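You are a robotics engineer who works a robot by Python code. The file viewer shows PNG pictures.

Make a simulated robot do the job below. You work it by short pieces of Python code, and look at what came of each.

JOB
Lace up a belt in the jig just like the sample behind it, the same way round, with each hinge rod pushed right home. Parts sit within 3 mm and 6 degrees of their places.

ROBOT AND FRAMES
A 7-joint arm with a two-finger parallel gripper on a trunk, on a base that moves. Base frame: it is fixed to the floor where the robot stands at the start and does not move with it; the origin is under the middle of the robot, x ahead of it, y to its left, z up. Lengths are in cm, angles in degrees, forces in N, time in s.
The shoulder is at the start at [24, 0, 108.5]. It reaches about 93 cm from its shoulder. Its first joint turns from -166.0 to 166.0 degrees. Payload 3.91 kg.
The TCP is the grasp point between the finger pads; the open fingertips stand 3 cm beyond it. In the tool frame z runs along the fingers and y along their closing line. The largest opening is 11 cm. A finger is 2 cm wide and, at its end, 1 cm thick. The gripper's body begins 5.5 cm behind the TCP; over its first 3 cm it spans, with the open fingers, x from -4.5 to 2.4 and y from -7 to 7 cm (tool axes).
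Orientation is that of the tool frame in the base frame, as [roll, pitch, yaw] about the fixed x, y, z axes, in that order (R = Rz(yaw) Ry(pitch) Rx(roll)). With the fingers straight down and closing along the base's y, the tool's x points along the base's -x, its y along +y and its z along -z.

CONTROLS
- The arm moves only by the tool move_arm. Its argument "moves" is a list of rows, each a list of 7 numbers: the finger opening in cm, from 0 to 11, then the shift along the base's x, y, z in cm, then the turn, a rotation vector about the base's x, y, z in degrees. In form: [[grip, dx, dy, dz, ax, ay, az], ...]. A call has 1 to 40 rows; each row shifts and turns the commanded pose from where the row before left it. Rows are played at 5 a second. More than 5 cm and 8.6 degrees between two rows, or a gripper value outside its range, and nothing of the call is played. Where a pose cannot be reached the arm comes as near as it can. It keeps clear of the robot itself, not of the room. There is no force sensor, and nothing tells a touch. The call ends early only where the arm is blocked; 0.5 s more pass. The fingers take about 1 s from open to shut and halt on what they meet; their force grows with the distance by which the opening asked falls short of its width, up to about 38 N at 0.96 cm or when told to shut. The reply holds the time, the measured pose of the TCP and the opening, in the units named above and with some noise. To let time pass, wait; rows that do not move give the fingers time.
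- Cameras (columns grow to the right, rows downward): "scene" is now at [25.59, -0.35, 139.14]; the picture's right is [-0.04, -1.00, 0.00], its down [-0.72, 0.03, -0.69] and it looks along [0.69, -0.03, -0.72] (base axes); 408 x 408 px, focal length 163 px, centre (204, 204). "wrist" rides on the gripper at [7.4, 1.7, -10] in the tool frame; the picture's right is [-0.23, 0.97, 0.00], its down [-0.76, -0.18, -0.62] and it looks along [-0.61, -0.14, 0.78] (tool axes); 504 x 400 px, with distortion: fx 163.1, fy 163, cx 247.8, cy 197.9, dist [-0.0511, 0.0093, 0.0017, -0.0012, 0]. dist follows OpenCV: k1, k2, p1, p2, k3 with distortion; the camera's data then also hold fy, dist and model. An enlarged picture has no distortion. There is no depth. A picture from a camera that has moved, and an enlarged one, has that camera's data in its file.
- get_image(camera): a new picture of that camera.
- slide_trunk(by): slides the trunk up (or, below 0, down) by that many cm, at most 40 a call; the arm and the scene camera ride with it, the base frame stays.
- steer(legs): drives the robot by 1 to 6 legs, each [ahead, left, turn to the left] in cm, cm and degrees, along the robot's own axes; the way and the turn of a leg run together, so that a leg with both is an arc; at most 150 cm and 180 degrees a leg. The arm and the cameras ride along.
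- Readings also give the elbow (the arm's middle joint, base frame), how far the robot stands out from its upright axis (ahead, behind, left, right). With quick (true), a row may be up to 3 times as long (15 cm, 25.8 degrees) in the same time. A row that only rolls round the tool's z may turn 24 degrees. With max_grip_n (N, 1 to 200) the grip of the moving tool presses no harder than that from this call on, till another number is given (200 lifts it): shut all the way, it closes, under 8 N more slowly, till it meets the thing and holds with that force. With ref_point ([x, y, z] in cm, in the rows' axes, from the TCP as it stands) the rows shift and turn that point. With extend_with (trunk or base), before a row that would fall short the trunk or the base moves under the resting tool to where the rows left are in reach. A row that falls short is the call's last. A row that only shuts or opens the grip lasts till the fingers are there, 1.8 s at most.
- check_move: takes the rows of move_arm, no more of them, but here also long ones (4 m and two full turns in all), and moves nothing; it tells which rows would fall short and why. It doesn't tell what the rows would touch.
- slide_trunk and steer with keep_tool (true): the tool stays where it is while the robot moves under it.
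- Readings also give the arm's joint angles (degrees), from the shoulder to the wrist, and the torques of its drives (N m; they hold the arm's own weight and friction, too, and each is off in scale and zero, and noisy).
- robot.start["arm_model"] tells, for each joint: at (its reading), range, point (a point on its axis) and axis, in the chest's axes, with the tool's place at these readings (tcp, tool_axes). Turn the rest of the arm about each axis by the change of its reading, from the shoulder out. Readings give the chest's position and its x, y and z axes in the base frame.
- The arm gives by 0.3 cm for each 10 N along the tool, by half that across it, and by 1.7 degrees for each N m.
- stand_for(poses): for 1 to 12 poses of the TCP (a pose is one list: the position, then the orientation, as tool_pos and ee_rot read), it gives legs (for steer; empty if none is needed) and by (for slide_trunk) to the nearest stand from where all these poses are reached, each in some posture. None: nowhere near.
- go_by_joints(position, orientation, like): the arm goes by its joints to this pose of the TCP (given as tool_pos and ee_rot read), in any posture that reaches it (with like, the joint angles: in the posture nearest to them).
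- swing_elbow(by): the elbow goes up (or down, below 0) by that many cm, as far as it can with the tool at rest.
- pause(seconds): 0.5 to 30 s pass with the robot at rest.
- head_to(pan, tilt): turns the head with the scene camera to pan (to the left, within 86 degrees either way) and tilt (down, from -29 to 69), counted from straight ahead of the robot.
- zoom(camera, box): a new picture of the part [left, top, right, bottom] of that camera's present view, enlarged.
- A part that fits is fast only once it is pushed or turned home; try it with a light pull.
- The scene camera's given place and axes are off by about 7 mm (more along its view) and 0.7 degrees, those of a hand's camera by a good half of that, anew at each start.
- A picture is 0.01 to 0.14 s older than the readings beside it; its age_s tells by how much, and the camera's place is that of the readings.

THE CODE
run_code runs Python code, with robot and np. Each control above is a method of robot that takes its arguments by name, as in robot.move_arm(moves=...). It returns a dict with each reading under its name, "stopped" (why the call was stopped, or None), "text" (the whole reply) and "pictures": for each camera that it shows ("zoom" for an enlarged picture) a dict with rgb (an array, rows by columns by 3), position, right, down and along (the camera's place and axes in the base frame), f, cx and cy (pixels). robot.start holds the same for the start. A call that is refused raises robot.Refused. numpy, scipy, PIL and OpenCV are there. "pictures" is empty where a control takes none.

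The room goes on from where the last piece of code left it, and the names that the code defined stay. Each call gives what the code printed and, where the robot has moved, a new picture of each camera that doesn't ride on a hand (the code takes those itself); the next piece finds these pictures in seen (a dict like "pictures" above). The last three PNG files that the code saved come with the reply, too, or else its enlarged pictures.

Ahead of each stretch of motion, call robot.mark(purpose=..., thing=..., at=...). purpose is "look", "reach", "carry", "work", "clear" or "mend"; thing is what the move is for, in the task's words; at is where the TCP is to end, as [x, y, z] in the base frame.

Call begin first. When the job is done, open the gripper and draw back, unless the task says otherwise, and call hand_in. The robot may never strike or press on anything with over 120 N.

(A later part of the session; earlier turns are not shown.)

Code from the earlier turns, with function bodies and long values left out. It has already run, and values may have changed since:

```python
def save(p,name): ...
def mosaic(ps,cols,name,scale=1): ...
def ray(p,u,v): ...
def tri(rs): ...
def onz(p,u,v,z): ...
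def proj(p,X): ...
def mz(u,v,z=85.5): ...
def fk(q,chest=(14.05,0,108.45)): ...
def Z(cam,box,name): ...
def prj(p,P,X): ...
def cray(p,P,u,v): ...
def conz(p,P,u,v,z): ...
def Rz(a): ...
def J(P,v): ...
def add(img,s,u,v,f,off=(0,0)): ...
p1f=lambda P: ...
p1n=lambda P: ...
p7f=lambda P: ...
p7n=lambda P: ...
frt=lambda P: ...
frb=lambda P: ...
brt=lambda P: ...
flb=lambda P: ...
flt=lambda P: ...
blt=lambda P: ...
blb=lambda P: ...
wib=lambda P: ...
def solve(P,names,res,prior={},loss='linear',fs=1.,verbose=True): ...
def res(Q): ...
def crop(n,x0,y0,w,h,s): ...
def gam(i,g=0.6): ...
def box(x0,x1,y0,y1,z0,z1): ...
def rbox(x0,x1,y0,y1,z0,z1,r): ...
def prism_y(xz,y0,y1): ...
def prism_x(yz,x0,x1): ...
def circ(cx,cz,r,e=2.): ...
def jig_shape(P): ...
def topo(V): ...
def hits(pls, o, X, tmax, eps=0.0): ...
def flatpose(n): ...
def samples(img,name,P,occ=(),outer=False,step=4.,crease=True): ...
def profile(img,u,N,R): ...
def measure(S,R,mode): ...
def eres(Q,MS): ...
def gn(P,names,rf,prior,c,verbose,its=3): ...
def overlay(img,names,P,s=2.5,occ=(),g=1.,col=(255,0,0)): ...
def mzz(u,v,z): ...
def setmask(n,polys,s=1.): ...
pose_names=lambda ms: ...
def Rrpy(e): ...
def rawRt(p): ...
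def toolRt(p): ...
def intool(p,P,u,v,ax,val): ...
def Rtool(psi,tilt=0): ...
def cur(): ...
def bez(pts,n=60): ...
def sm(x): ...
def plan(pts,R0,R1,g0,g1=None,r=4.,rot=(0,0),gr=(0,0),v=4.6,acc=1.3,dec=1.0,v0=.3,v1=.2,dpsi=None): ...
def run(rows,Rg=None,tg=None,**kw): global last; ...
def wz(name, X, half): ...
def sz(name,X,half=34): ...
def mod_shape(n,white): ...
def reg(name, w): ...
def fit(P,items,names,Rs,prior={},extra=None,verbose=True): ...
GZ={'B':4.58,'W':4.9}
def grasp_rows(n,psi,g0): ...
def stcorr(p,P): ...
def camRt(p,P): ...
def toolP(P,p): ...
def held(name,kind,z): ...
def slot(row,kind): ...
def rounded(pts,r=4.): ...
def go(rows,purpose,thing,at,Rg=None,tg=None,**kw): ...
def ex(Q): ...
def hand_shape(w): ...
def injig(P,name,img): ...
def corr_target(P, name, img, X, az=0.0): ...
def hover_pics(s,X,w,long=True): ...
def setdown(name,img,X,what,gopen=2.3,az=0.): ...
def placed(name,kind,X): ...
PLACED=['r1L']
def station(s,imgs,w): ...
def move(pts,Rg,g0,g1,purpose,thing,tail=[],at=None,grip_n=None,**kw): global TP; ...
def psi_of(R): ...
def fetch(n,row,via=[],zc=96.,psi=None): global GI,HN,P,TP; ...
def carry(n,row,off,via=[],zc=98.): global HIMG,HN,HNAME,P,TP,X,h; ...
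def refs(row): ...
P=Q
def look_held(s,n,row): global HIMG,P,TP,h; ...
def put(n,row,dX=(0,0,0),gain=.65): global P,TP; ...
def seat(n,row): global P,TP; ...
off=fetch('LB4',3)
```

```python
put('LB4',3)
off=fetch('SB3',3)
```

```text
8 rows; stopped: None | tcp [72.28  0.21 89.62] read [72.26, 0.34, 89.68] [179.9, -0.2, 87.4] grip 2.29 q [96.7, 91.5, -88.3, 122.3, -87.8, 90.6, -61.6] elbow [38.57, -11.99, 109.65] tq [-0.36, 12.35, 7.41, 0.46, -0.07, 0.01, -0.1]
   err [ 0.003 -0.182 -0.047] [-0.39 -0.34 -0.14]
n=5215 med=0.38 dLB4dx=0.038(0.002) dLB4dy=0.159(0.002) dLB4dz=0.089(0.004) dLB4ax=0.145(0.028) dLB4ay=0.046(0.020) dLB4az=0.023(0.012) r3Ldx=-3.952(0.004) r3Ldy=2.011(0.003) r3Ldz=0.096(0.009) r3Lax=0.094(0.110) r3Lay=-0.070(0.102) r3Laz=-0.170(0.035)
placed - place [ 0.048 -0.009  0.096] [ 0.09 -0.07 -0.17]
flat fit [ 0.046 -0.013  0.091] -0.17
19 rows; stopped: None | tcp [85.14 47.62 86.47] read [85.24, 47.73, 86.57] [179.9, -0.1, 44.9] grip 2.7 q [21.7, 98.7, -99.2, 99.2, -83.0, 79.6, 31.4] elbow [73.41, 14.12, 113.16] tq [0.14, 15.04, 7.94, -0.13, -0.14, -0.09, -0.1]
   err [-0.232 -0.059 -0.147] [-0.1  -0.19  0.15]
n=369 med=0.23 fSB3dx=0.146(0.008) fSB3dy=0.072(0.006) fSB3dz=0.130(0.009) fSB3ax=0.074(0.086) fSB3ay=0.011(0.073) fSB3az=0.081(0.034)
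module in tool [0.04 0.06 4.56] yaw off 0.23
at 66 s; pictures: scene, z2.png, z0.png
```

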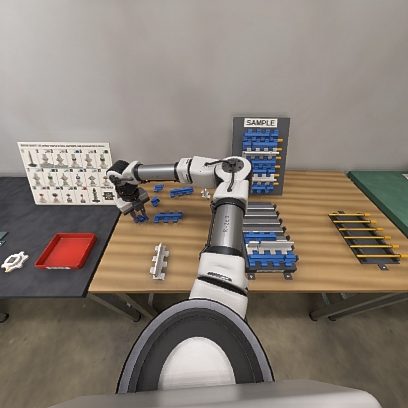

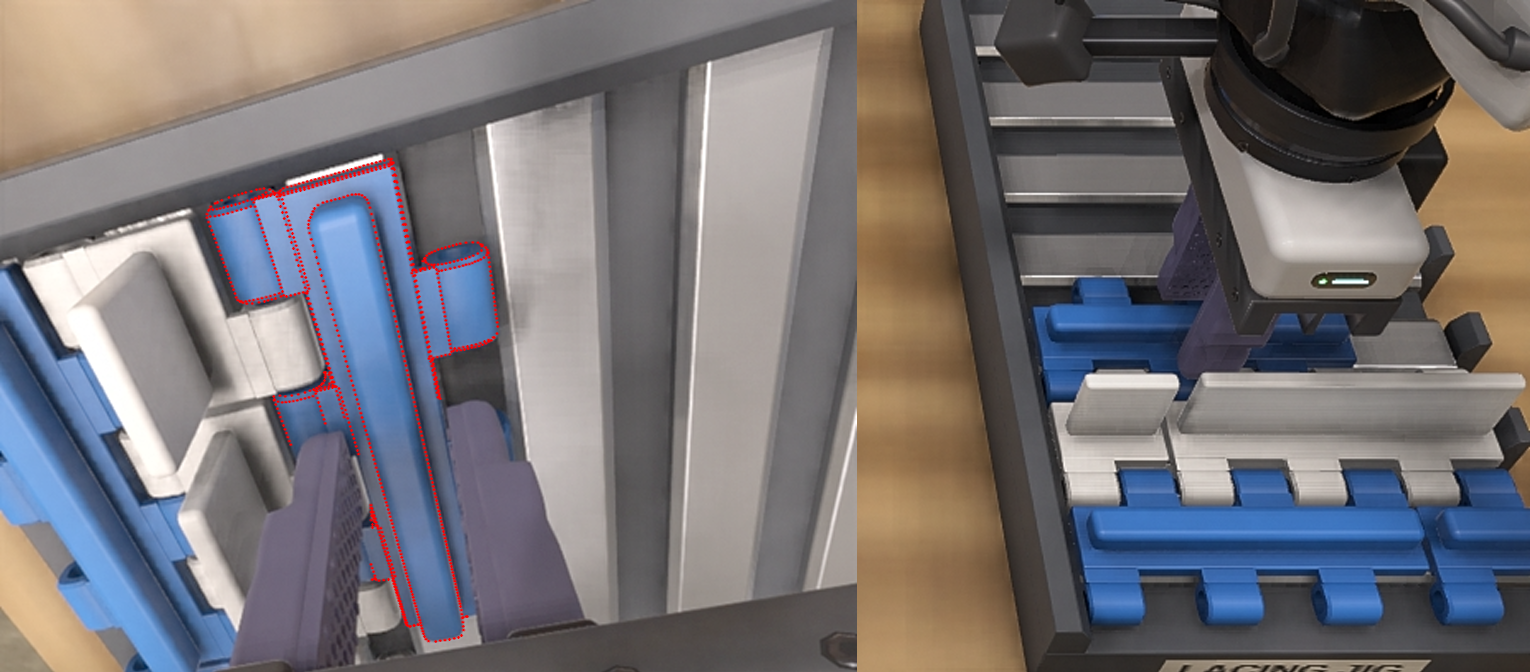

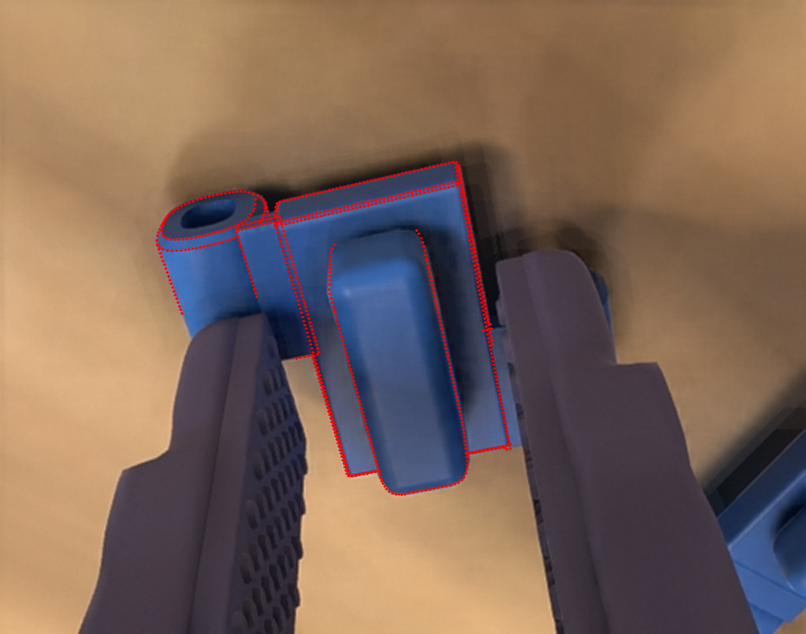

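```python
e=carry('SB3',3,off,zc=98)
```

```text
1 rows; stopped: None | tcp [85.14 47.62 86.46] read [85.24, 47.73, 86.57] [179.9, -0.1, 44.9] grip 1.11 q [21.7, 98.7, -99.2, 99.2, -83.0, 79.6, 31.4] elbow [73.41, 14.12, 113.16] tq [-0.36, 15.17, 8.13, -0.39, -0.03, 0.0, -0.12]
n=102 med=0.14 HSB3dx=0.061(0.015) HSB3dy=-0.009(0.010) HSB3dz=4.549(0.020) HSB3ax=-0.253(0.459) HSB3ay=-0.146(0.583) HSB3az=-0.180(0.241)
22 rows; stopped: None | tcp [71.99 -7.82 91.25] read [71.97, -7.7, 91.27] [-179.9, 0.0, 87.1] grip 1.11 q [100.1, 89.6, -84.9, 112.4, -88.5, 95.0, -74.7] elbow [36.1, -11.86, 108.56] tq [0.05, 13.51, 8.09, 0.03, -0.12, -0.05, -0.13]
   err [ 0.087 -0.123 -0.119] [-0.08 -0.05 -0.29]
n=4456 med=0.33 cSB3dx=-0.042(0.002) cSB3dy=0.104(0.004) cSB3dz=0.241(0.004) cSB3ax=-0.090(0.037) cSB3ay=0.293(0.019) cSB3az=-0.114(0.011) HSB3dx=0.060(0.007) HSB3dy=-0.006(0.006) HSB3dz=4.553(0.013) HSB3ax=-0.293(0.237) HSB3ay=0.075(0.228) HSB3az=-0.195(0.126)
held - place [ 0.03  -0.032  1.968] [-0.11 -0.05 -0.2 ]
at 72 s; pictures: scene, z1.png
```

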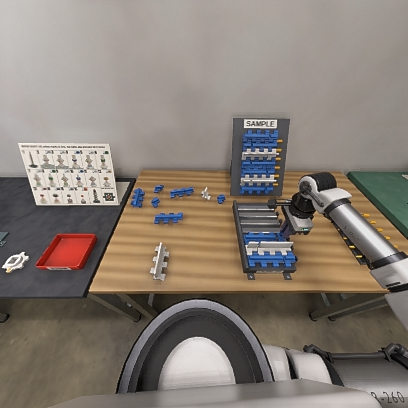

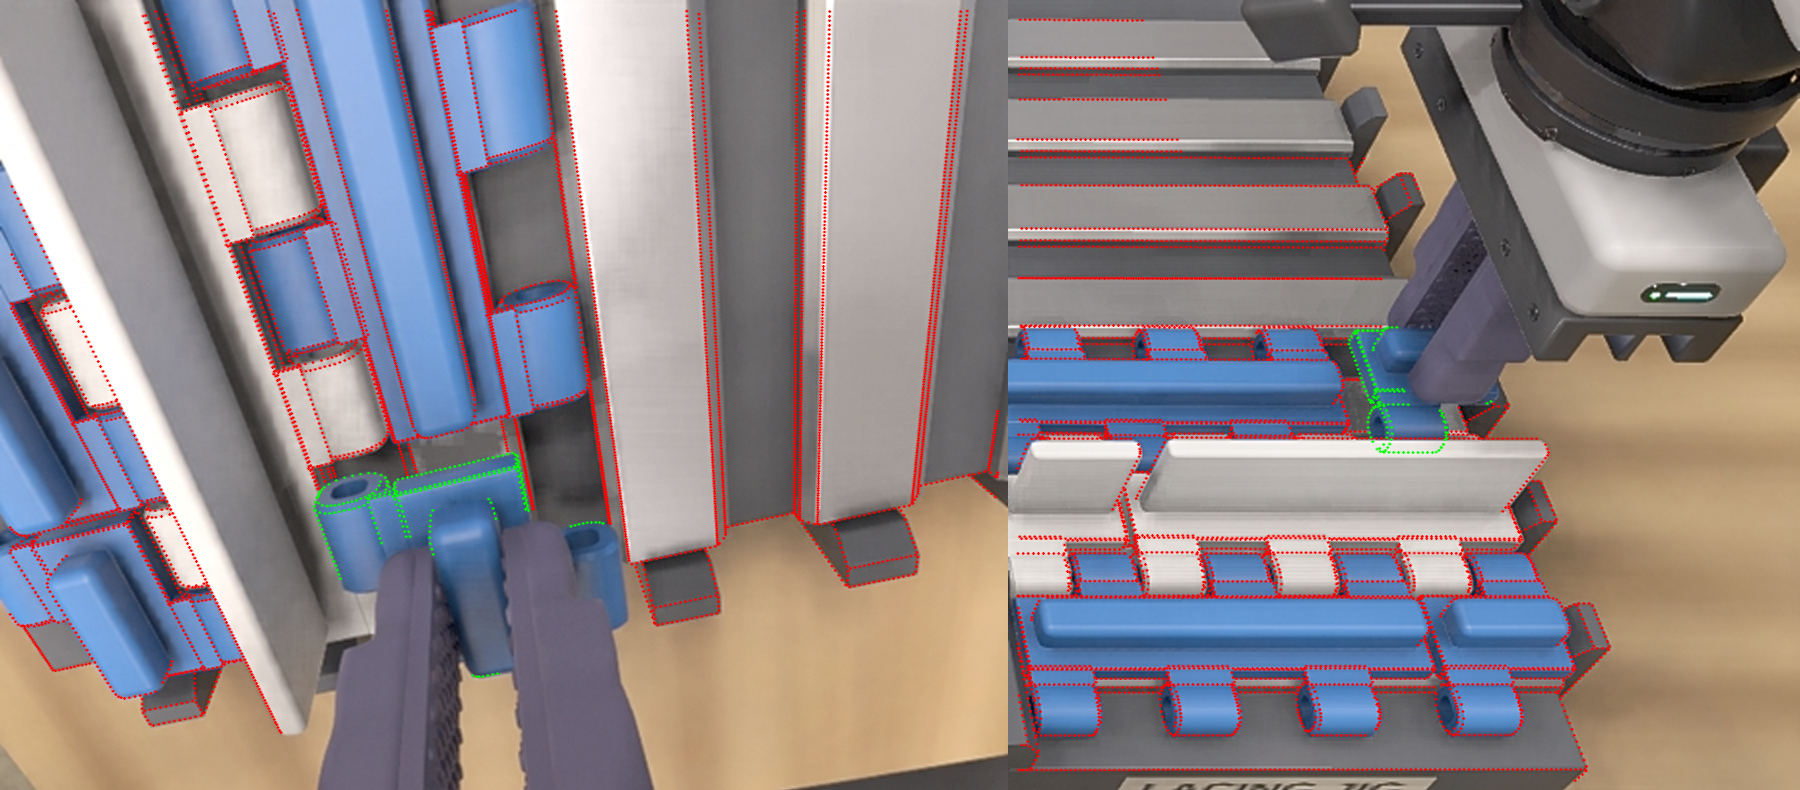

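```python
def okoff(off,n): assert abs(off[0])<.4 and abs(off[1])<.3 and abs(off[2]-GZ[n[1]])<.17,off
put('SB3',3,dX=(0,-.01,0))
off=fetch('LB3',4);okoff(off,'LB3')
e=carry('LB3',4,off,zc=97.5)
```

```text
8 rows; stopped: None | tcp [71.8  -7.78 89.51] read [71.89, -7.67, 89.47] [-179.7, 0.1, 87.3] grip 2.31 q [100.1, 88.4, -86.9, 112.6, -90.3, 93.7, -74.8] elbow [36.26, -12.09, 107.81] tq [-0.74, 13.53, 8.11, 0.35, -0.02, 0.05, -0.13]
   err [-0.114 -0.077 -0.074] [ 0.04 -0.05  0.07]
n=4568 med=0.38 dSB3dx=0.079(0.002) dSB3dy=0.075(0.003) dSB3dz=0.092(0.003) dSB3ax=-0.068(0.035) dSB3ay=0.157(0.018) dSB3az=-0.131(0.012) r3Sdx=-3.990(0.005) r3Sdy=-5.951(0.011) r3Sdz=0.181(0.015) r3Sax=-0.345(0.179) r3Say=-0.067(0.149) r3Saz=-0.073(0.084)
placed - place [0.01  0.029 0.181] [-0.35 -0.07 -0.07]
flat fit [-0.007 -0.008  0.093] -0.16
18 rows; stopped: None | tcp [85.96 35.97 86.45] read [86.06, 35.99, 86.5] [-179.9, -0.3, 90.4] grip 2.77 q [39.2, 92.2, -93.4, 106.9, -88.7, 86.0, -22.7] elbow [69.0, 3.99, 109.17] tq [-0.52, 13.79, 8.21, 0.24, -0.11, -0.06, -0.15]
   err [-0.009 -0.039 -0.164] [0.1  0.07 0.54]
n=499 med=0.15 fLB3dx=-0.024(0.006) fLB3dy=0.043(0.006) fLB3dz=0.145(0.012) fLB3ax=0.071(0.067) fLB3ay=0.016(0.062) fLB3az=-0.053(0.028)
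module in tool [-0.02  0.04  4.56] yaw off 0.49
1 rows; stopped: None | tcp [85.96 35.99 86.45] read [86.07, 36.0, 86.49] [-179.9, -0.3, 90.4] grip 1.11 q [39.2, 92.2, -93.4, 106.9, -88.7, 86.0, -22.7] elbow [69.0, 3.99, 109.17] tq [-0.31, 14.3, 8.22, 0.78, -0.06, -0.07, -0.12]
n=189 med=0.12 HLB3dx=-0.020(0.007) HLB3dy=-0.007(0.008) HLB3dz=4.549(0.019) HLB3ax=-0.095(0.344) HLB3ay=-0.245(0.273) HLB3az=-0.185(0.086)
18 rows; stopped: None | tcp [76.11 -3.91 91.25] read [76.1, -3.93, 91.33] [179.9, 0.1, 87.4] grip 1.11 q [92.5, 90.5, -85.2, 111.2, -87.9, 94.2, -68.6] elbow [41.02, -12.16, 108.87] tq [-0.34, 13.85, 8.56, 0.65, -0.1, -0.14, -0.07]
   err [ 0.04  -0.112 -0.122] [-0.18 -0.18  0.05]
n=3604 med=0.28 cLB3dx=0.012(0.003) cLB3dy=0.120(0.004) cLB3dz=0.091(0.004) cLB3ax=-0.012(0.033) cLB3ay=0.173(0.021) cLB3az=-0.092(0.012) HLB3dx=-0.014(0.004) HLB3dy=-0.010(0.005) HLB3dz=4.548(0.010) HLB3ax=-0.116(0.194) HLB3ay=-0.259(0.141) HLB3az=-0.123(0.054)
held - place [0.05  0.002 1.82 ] [-0.45 -0.14  0.08]
at 83 s; pictures: scene, z2.png, z0.png, z1.png
```

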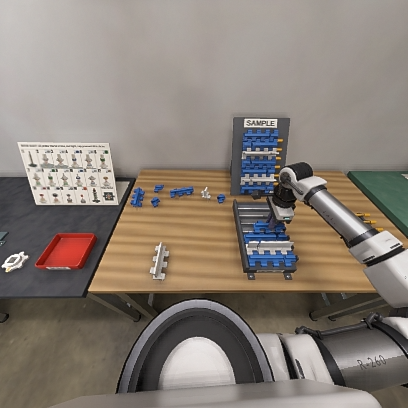

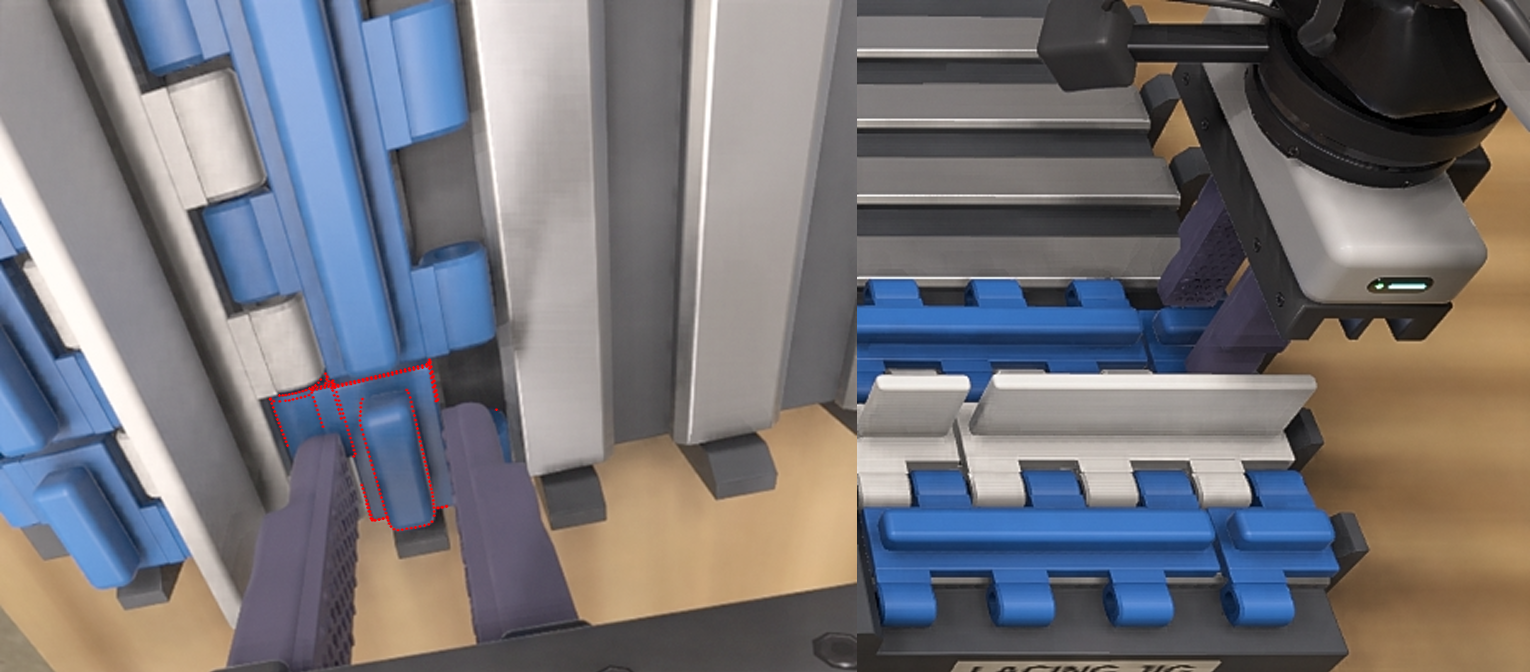

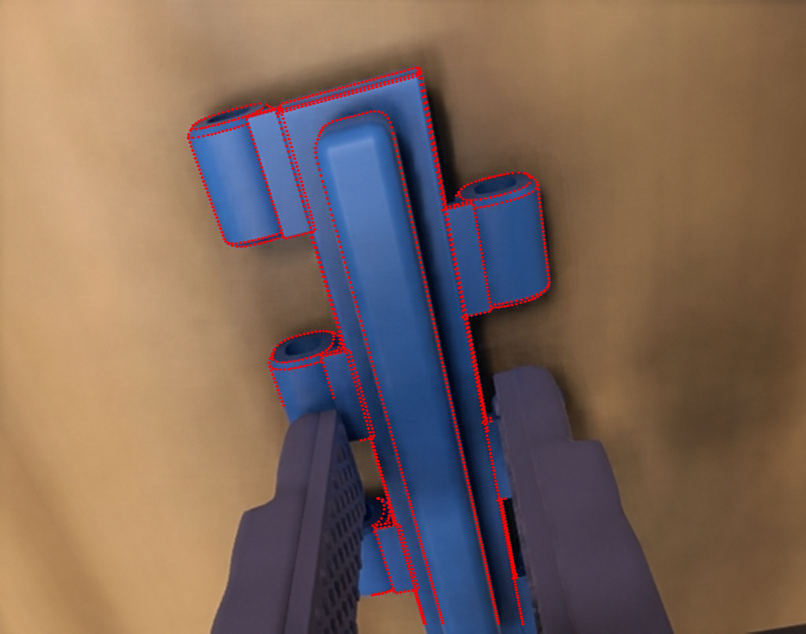

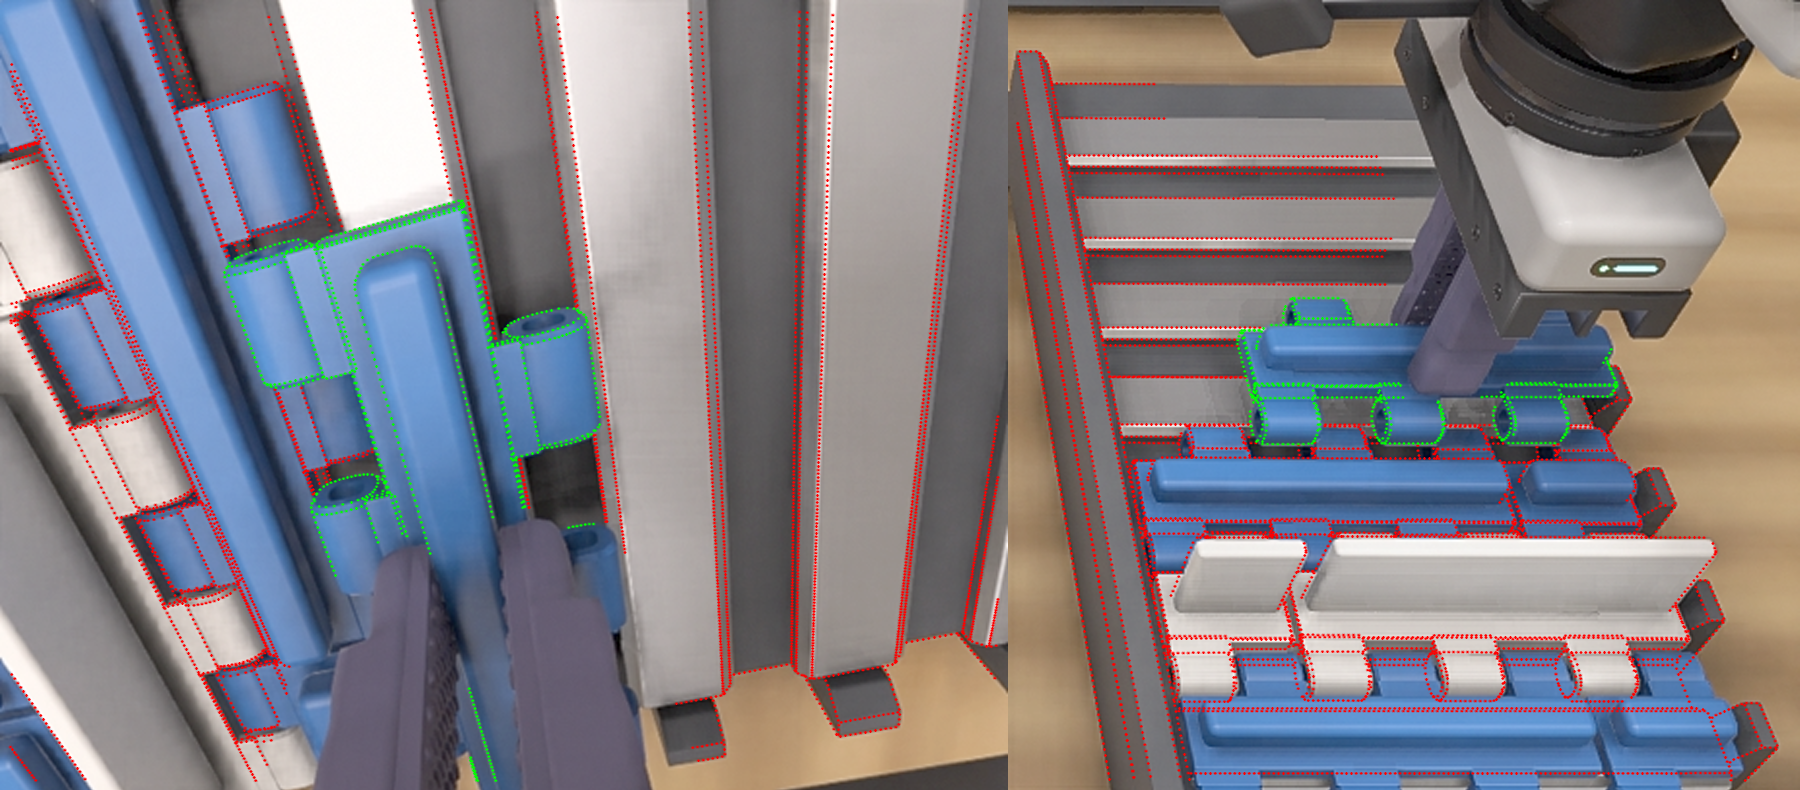

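```python
put('LB3',4)
off=fetch('SB2',4);okoff(off,'SB2')
e=carry('SB2',4,off,zc=97)
```

```text
8 rows; stopped: None | tcp [76.08 -3.85 89.45] read [76.15, -3.73, 89.37] [179.9, -0.3, 87.3] grip 2.29 q [92.6, 89.2, -87.0, 111.3, -89.4, 92.9, -68.6] elbow [40.7, -12.11, 108.53] tq [-0.15, 13.16, 8.09, 0.2, -0.03, -0.01, -0.14]
   err [-0.012 -0.044 -0.125] [ 0.13 -0.27 -0.11]
n=4171 med=0.36 dLB3dx=0.017(0.002) dLB3dy=0.082(0.004) dLB3dz=0.145(0.004) dLB3ax=-0.102(0.034) dLB3ay=0.241(0.022) dLB3az=-0.022(0.013) r4Ldx=0.034(0.004) r4Ldy=-1.940(0.004) r4Ldz=0.122(0.009) r4Lax=-0.198(0.115) r4Lay=0.234(0.107) r4Laz=-0.247(0.037)
placed - place [0.034 0.04  0.122] [-0.2   0.23 -0.25]
flat fit [0.036 0.04  0.092] -0.25
19 rows; stopped: None | tcp [95.64 43.06 86.51] read [95.75, 43.12, 86.58] [179.8, -0.1, 125.0] grip 2.7 q [21.3, 89.2, -91.6, 79.6, -90.5, 88.0, -66.6] elbow [73.96, 14.51, 108.22] tq [0.06, 18.17, 8.03, 0.97, -0.05, 0.03, -0.1]
   err [-0.103 -0.141 -0.104] [ 0.1  -0.2  -0.29]
n=443 med=0.20 fSB2dx=0.031(0.005) fSB2dy=0.111(0.008) fSB2dz=0.101(0.009) fSB2ax=0.051(0.074) fSB2ay=0.072(0.077) fSB2az=0.116(0.031)
module in tool [-0.02  0.06  4.58] yaw off -0.17
1 rows; stopped: None | tcp [95.64 43.06 86.52] read [95.74, 43.11, 86.59] [179.8, -0.1, 125.0] grip 1.1 q [21.3, 89.2, -91.6, 79.6, -90.5, 88.0, -66.6] elbow [74.02, 14.36, 108.22] tq [-0.18, 17.79, 7.96, 0.56, -0.03, -0.01, -0.17]
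n=112 med=0.11 HSB2dx=0.015(0.010) HSB2dy=-0.015(0.009) HSB2dz=4.551(0.017) HSB2ax=0.215(0.409) HSB2ay=0.159(0.329) HSB2az=-0.036(0.193)
18 rows; stopped: None | tcp [76.47  4.04 91.35] read [76.42, 4.09, 91.29] [-179.8, -0.3, 87.4] grip 1.1 q [87.6, 90.5, -84.9, 119.0, -86.8, 94.2, -55.9] elbow [44.13, -11.87, 109.01] tq [0.0, 12.59, 7.95, 0.49, -0.13, -0.12, -0.09]
   err [ 0.04  -0.122 -0.024] [0.22 0.11 0.14]
n=3013 med=0.33 cSB2dx=-0.023(0.004) cSB2dy=0.091(0.003) cSB2dz=0.002(0.005) cSB2ax=-0.295(0.027) cSB2ay=-0.027(0.028) cSB2az=-0.089(0.012) HSB2dx=0.012(0.008) HSB2dy=-0.023(0.006) HSB2dz=4.561(0.015) HSB2ax=0.142(0.243) HSB2ay=0.255(0.225) HSB2az=-0.019(0.124)
held - place [ 0.003 -0.041  1.818] [0.17 0.22 0.06]
at 95 s; pictures: scene, z2.png, z0.png, z1.png
```

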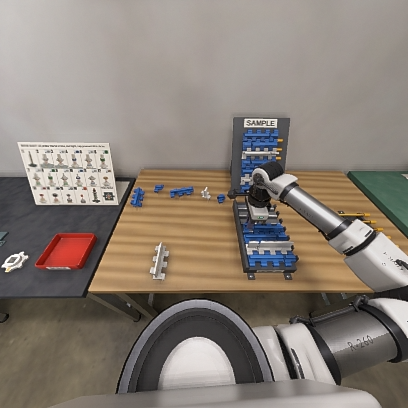

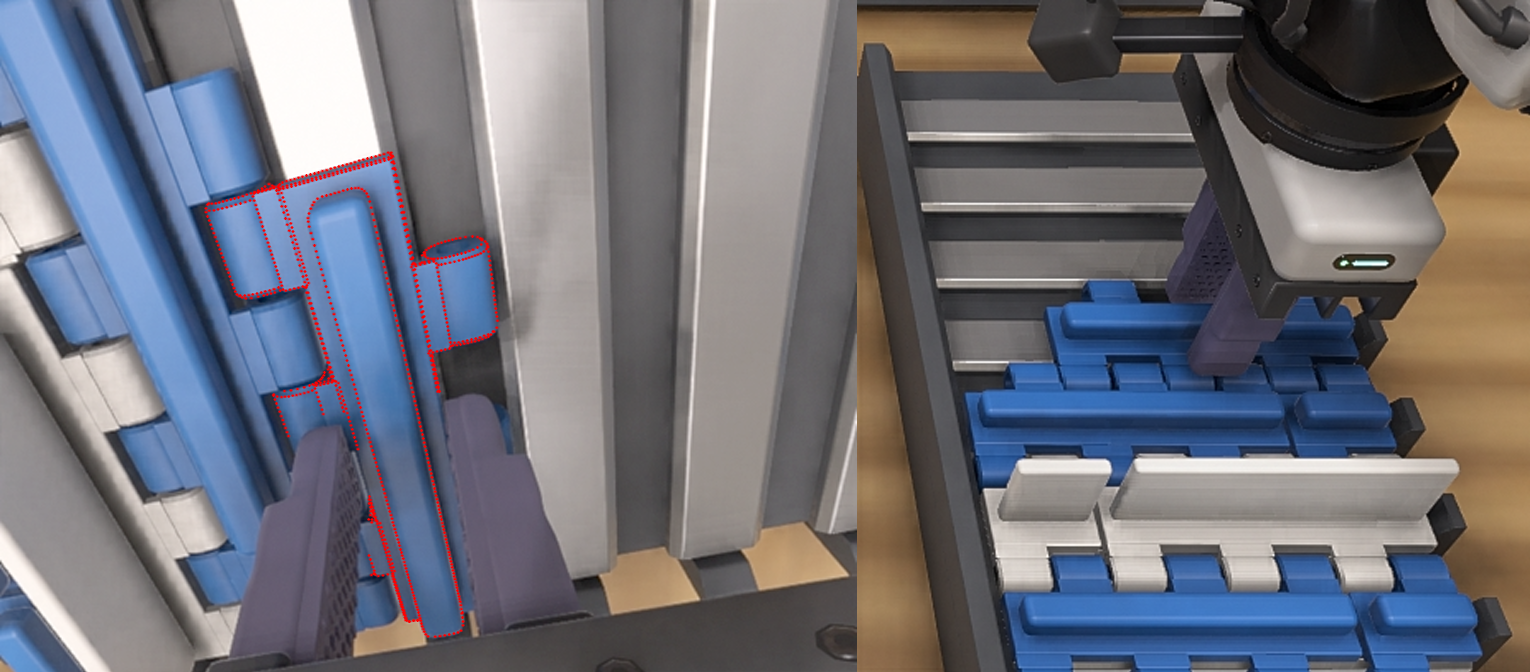

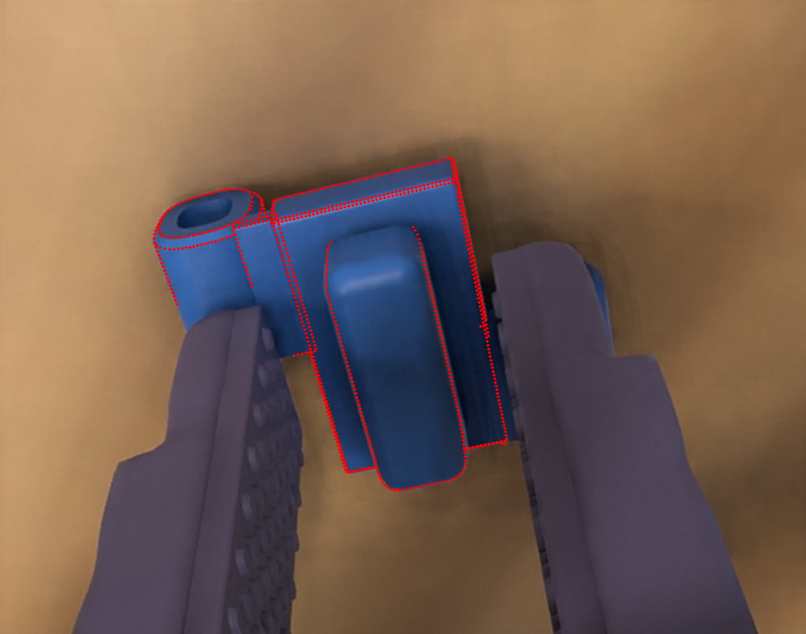

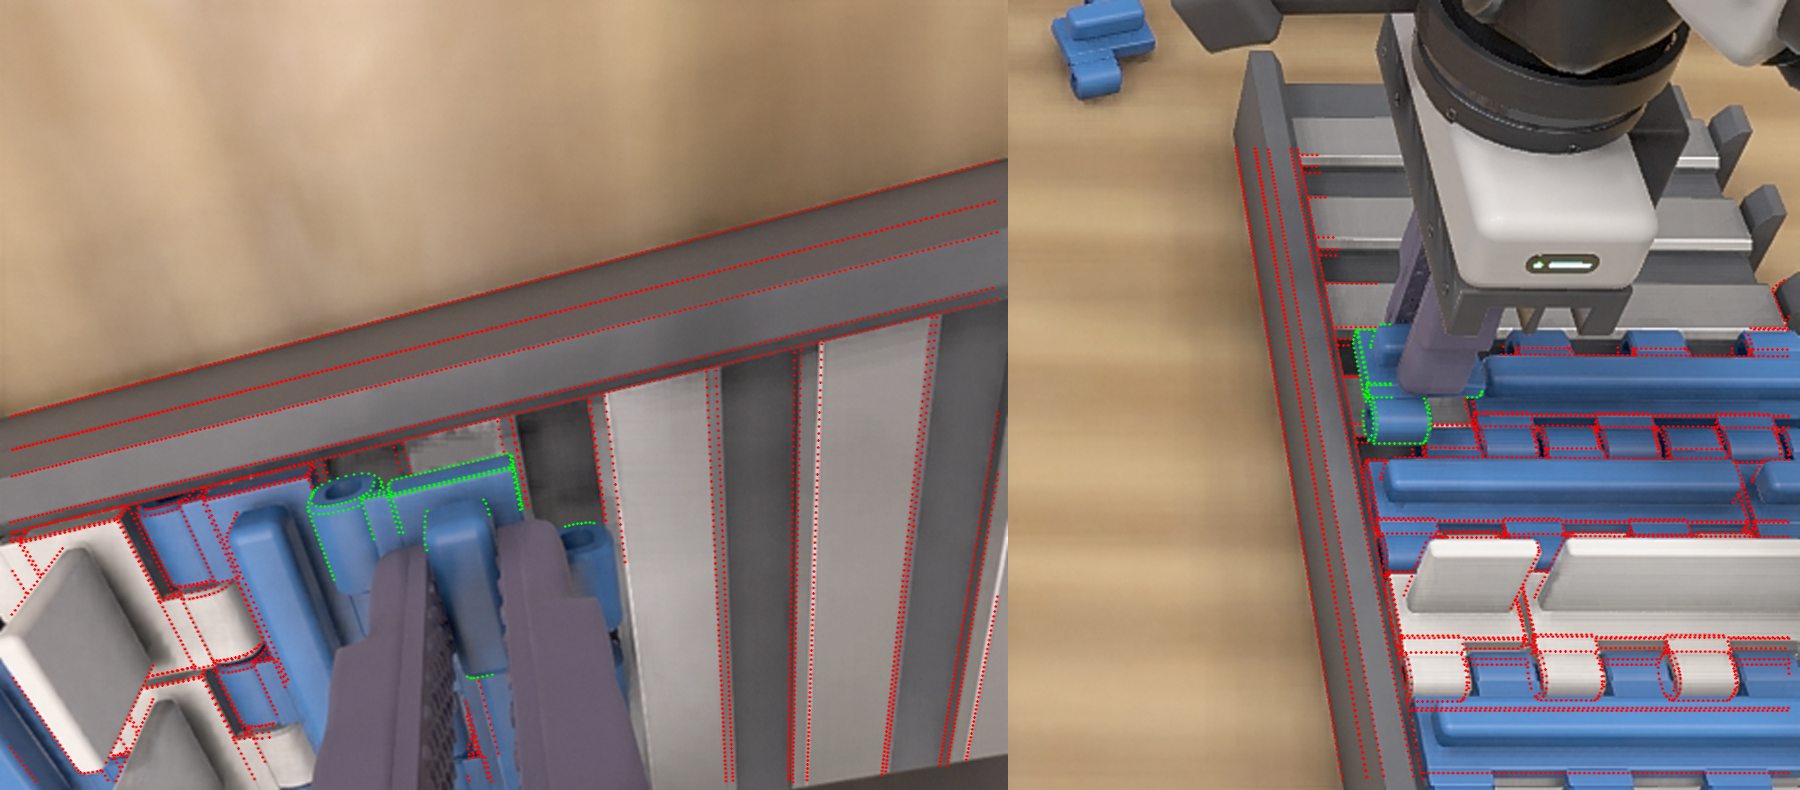

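```python
put('SB2',4,dX=(0,.02,0))
off=fetch('LW1',5);okoff(off,'LW1')
e=carry('LW1',5,off,zc=97)
```

```text
8 rows; stopped: None | tcp [76.43  4.15 89.59] read [76.48, 4.19, 89.55] [-180.0, -0.1, 87.6] grip 2.31 q [87.5, 89.4, -87.0, 119.3, -88.9, 92.9, -55.7] elbow [44.21, -11.66, 107.86] tq [-0.22, 12.56, 7.77, 0.35, -0.03, -0.04, -0.1]
   err [ 0.    -0.026  0.003] [ 0.23  0.06 -0.14]
n=2820 med=0.35 dSB2dx=0.044(0.004) dSB2dy=0.066(0.003) dSB2dz=-0.012(0.006) dSB2ax=-0.309(0.029) dSB2ay=0.043(0.030) dSB2az=0.135(0.014) r4Sdx=0.043(0.006) r4Sdy=6.054(0.011) r4Sdz=0.076(0.014) r4Sax=-1.258(0.194) r4Say=0.316(0.158) r4Saz=0.179(0.094)
placed - place [0.043 0.034 0.076] [-1.26  0.32  0.18]
flat fit [0.06  0.081 0.09 ] 0.17
20 rows; stopped: None | tcp [65.93 37.01 86.81] read [66.02, 37.13, 86.88] [179.8, -0.1, 176.9] grip 2.31 q [45.3, 89.1, -91.2, 142.2, -91.4, 89.8, -79.9] elbow [66.97, 0.82, 107.64] tq [0.25, 10.39, 6.12, 0.72, -0.09, -0.03, -0.18]
   err [-0.019 -0.138 -0.122] [0.23 0.01 0.2 ]
n=289 med=0.18 fLW1dx=-0.091(0.009) fLW1dy=0.121(0.008) fLW1dz=0.079(0.018) fLW1ax=-0.085(0.096) fLW1ay=0.043(0.094) fLW1az=-0.021(0.062)
module in tool [-0.11  0.01  4.86] yaw off 0.18
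1 rows; stopped: None | tcp [65.93 37.01 86.81] read [66.01, 37.13, 86.88] [179.7, -0.1, 176.8] grip 0.53 q [45.3, 89.1, -91.2, 142.2, -91.4, 89.7, -79.9] elbow [66.97, 0.82, 107.64] tq [-0.05, 10.11, 6.24, 0.99, -0.02, 0.0, -0.09]
n=184 med=0.19 HLW1dx=-0.148(0.010) HLW1dy=-0.001(0.008) HLW1dz=4.860(0.021) HLW1ax=0.349(0.405) HLW1ay=-0.237(0.343) HLW1az=0.002(0.087)
21 rows; stopped: None | tcp [8.034e+01 6.000e-02 9.165e+01] read [80.4, 0.12, 91.78] [-180.0, -0.3, 87.4] grip 0.53 q [84.0, 90.0, -84.6, 107.9, -88.0, 95.2, -63.2] elbow [46.15, -11.42, 108.91] tq [-0.53, 14.21, 8.43, 1.13, -0.06, -0.04, -0.09]
   err [ 0.094 -0.086 -0.025] [ 0.21  0.02 -0.09]
n=3918 med=0.45 cLW1dx=0.078(0.005) cLW1dy=0.027(0.004) cLW1dz=0.117(0.006) cLW1ax=0.185(0.037) cLW1ay=0.259(0.034) cLW1az=-0.060(0.013) HLW1dx=-0.107(0.003) HLW1dy=0.001(0.002) HLW1dz=4.849(0.006) HLW1ax=0.068(0.045) HLW1ay=0.310(0.076) HLW1az=0.061(0.027)
held - place [0.152 0.022 1.952] [ 0.69  0.36 -0.21]
at 107 s; pictures: scene, z2.png, z0.png, z1.png
```

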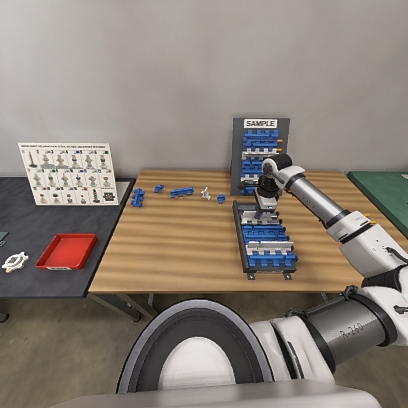

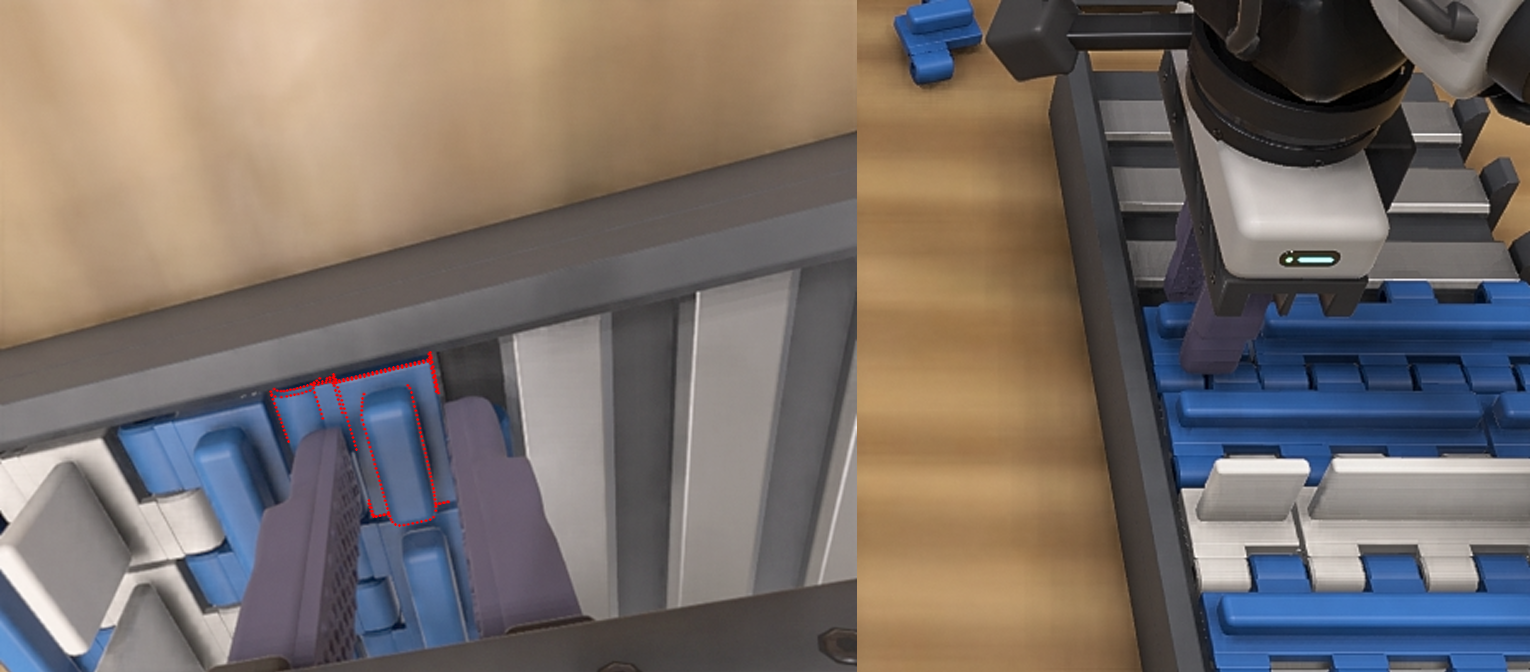

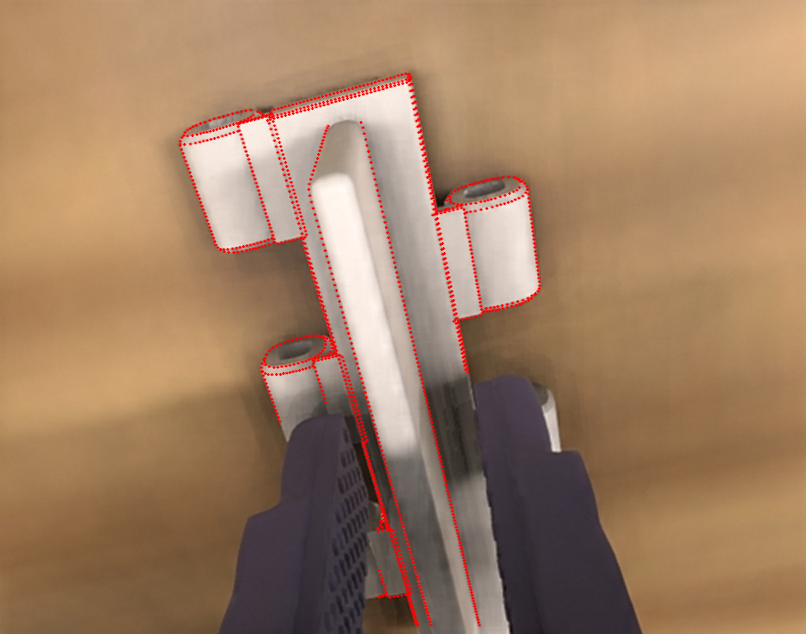

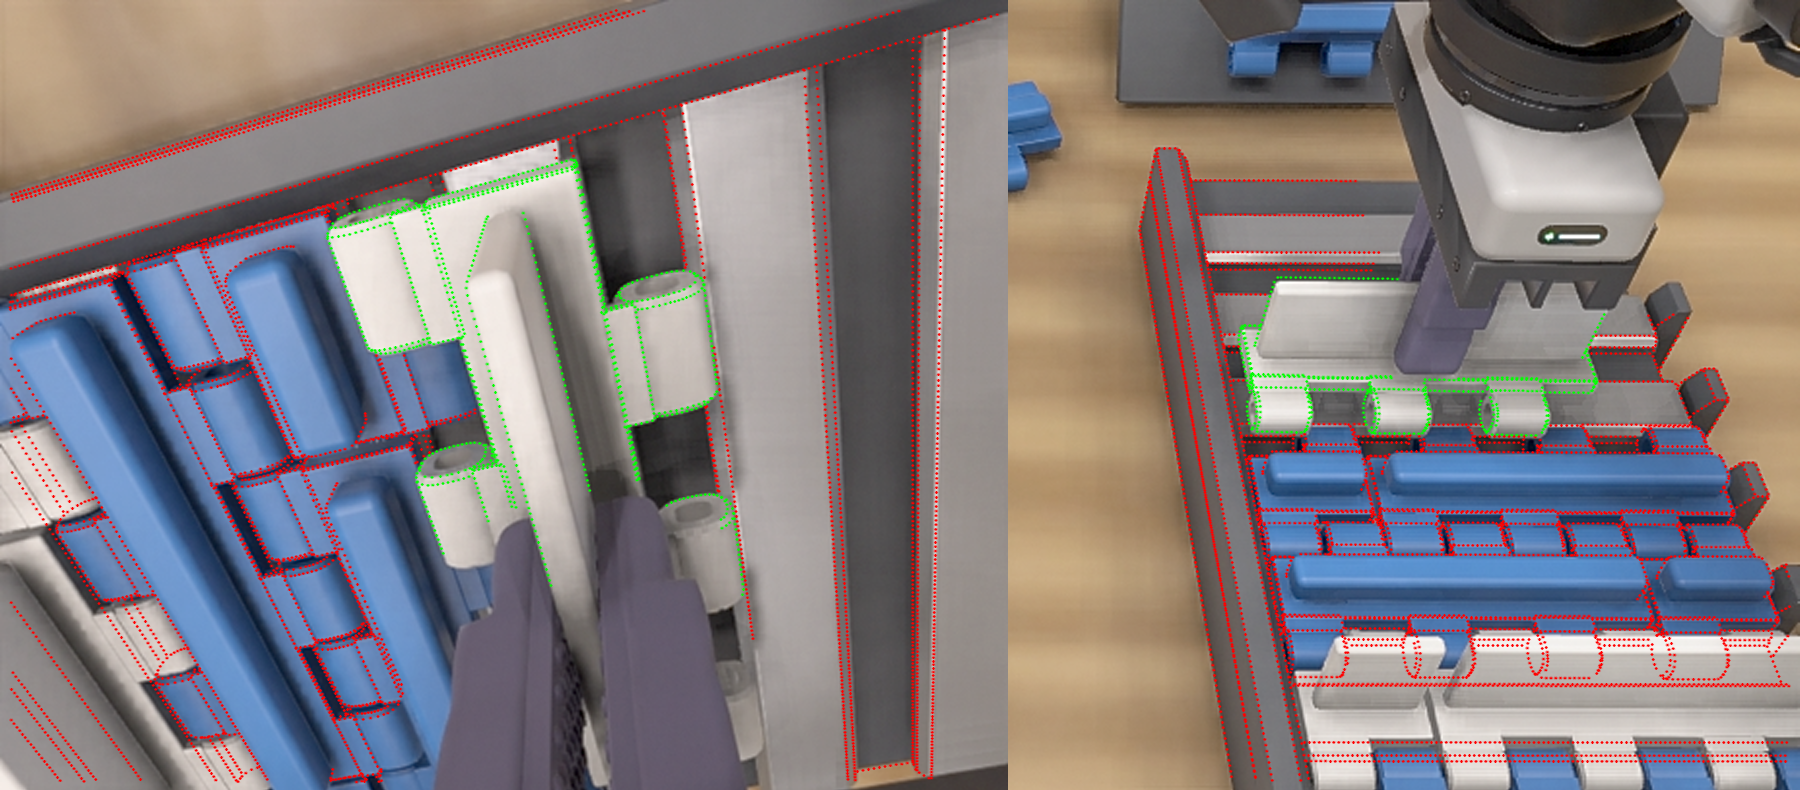

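```python
def refs(row): return [m for m in PLACED if abs(int(m[1])-row)<=3]
def hover_pics(s,X,w,long=True):
    t=cur()[1];X=np.array(X,float)
    wz(s+'a',J(P,X+[1.,2.,1]),9);wz(s+'b',J(P,[min(X[0]+7,14),X[1]-2,1]),10);wz(s+'c',J(P,X+[0,3.5 if long else .3,1.5]),4.5);sz(s+'s',J(P,X+[0,0,1]))
    return station(s,[s+k for k in 'abcs'],w)
e=look_held('cLW1','LW1',5)
```

```text
n=4241 med=0.47 cLW1dx=0.062(0.005) cLW1dy=0.029(0.004) cLW1dz=0.114(0.005) cLW1ax=0.161(0.040) cLW1ay=0.079(0.034) cLW1az=-0.029(0.014) HLW1dx=-0.109(0.003) HLW1dy=0.001(0.002) HLW1dz=4.851(0.006) HLW1ax=0.068(0.045) HLW1ay=0.274(0.076) HLW1az=0.053(0.027)
held - place [0.151 0.02  1.947] [ 0.64  0.18 -0.17]
at 107 s; pictures: z1.png
```

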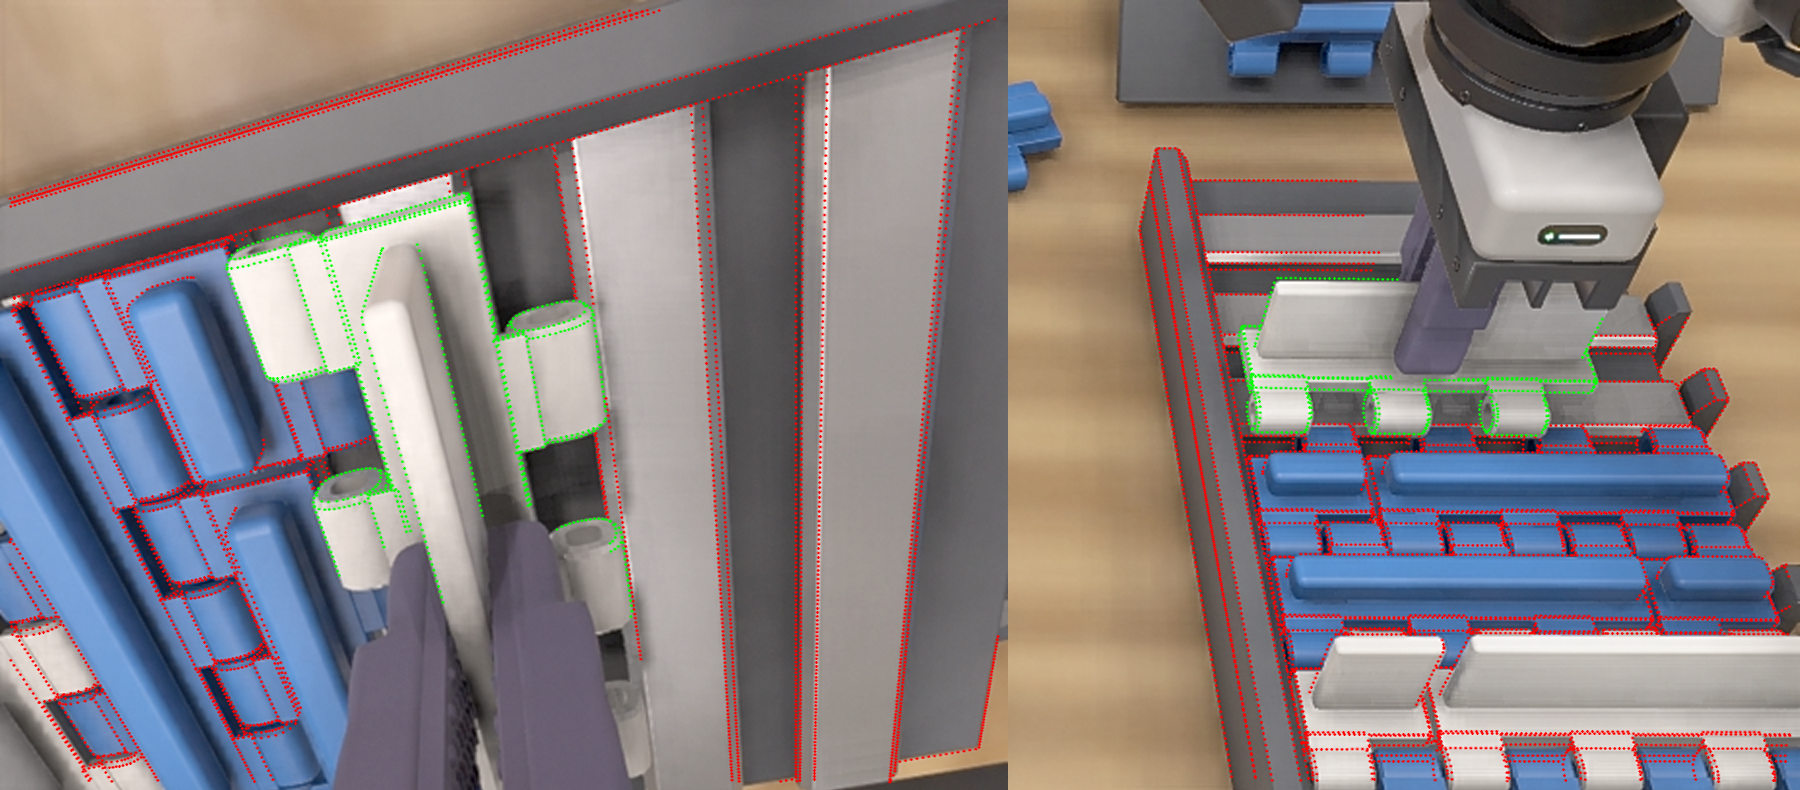

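```python
put('LW1',5,dX=(0,.025,0),gain=.8)
off=fetch('SW1',5);okoff(off,'SW1')
e=carry('SW1',5,off,zc=98.2)
```

```text
8 rows; stopped: None | tcp [8.000e+01 5.000e-02 8.988e+01] read [80.13, 0.2, 89.88] [-179.8, 0.1, 87.5] grip 1.71 q [84.4, 88.9, -86.5, 108.9, -90.1, 93.8, -62.9] elbow [46.14, -11.57, 108.36] tq [-0.4, 14.49, 8.38, 0.39, -0.03, 0.05, -0.09]
   err [-0.267 -0.077 -0.004] [-0.46  0.06 -0.04]
n=4265 med=0.40 dLW1dx=0.163(0.003) dLW1dy=0.110(0.003) dLW1dz=0.037(0.005) dLW1ax=0.161(0.044) dLW1ay=0.067(0.031) dLW1az=-0.025(0.015) r5Ldx=4.026(0.003) r5Ldy=2.054(0.004) r5Ldz=0.130(0.009) r5Lax=0.147(0.107) r5Lay=0.054(0.051) r5Laz=-0.055(0.032)
placed - place [0.026 0.034 0.13 ] [ 0.15  0.05 -0.05]
flat fit [0.024 0.022 0.092] -0.05
17 rows; stopped: None | tcp [99.47 19.02 86.78] read [99.41, 19.03, 86.91] [-179.7, -0.4, 156.6] grip 2.23 q [43.0, 88.2, -88.9, 76.5, -91.8, 91.0, -123.2] elbow [67.46, 2.01, 107.37] tq [-0.04, 17.72, 7.84, 0.93, -0.03, -0.04, -0.11]
   err [-0.001 -0.02  -0.149] [0.06 0.3  0.05]
n=410 med=0.20 fSW1dx=-0.005(0.008) fSW1dy=-0.011(0.006) fSW1dz=0.102(0.011) fSW1ax=-0.125(0.059) fSW1ay=-0.021(0.085) fSW1az=0.063(0.042)
module in tool [-0.01  0.05  4.85] yaw off 0.11
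1 rows; stopped: None | tcp [99.47 19.   86.84] read [99.5, 18.9, 86.93] [-179.7, -0.4, 156.6] grip 0.51 q [43.0, 88.3, -88.9, 76.5, -91.7, 91.0, -123.2] elbow [67.46, 2.01, 107.37] tq [-0.42, 18.03, 7.93, 0.98, -0.07, 0.03, -0.14]
n=141 med=0.07 HSW1dx=0.030(0.009) HSW1dy=0.007(0.004) HSW1dz=4.878(0.013) HSW1ax=0.215(0.349) HSW1ay=0.031(0.345) HSW1az=0.139(0.117)
19 rows; stopped: None | tcp [79.85 -8.09 91.6 ] read [79.95, -8.03, 91.54] [-179.9, -0.2, 87.7] grip 0.51 q [87.5, 90.6, -84.9, 98.8, -88.4, 94.9, -76.2] elbow [44.18, -12.04, 109.13] tq [-0.39, 15.4, 8.42, 0.82, -0.04, 0.01, -0.15]
   err [-0.026 -0.068 -0.093] [ 0.19 -0.07  0.11]
n=4822 med=0.42 cSW1dx=0.142(0.002) cSW1dy=0.136(0.004) cSW1dz=0.086(0.004) cSW1ax=-0.480(0.043) cSW1ay=0.077(0.020) cSW1az=0.012(0.012) HSW1dx=0.038(0.005) HSW1dy=0.009(0.002) HSW1dz=4.875(0.009) HSW1ax=-0.084(0.063) HSW1ay=-0.122(0.129) HSW1az=0.005(0.051)
held - place [0.116 0.056 1.846] [-0.42 -0.08  0.12]
at 119 s; pictures: scene, z2.png, z0.png, z1.png
```

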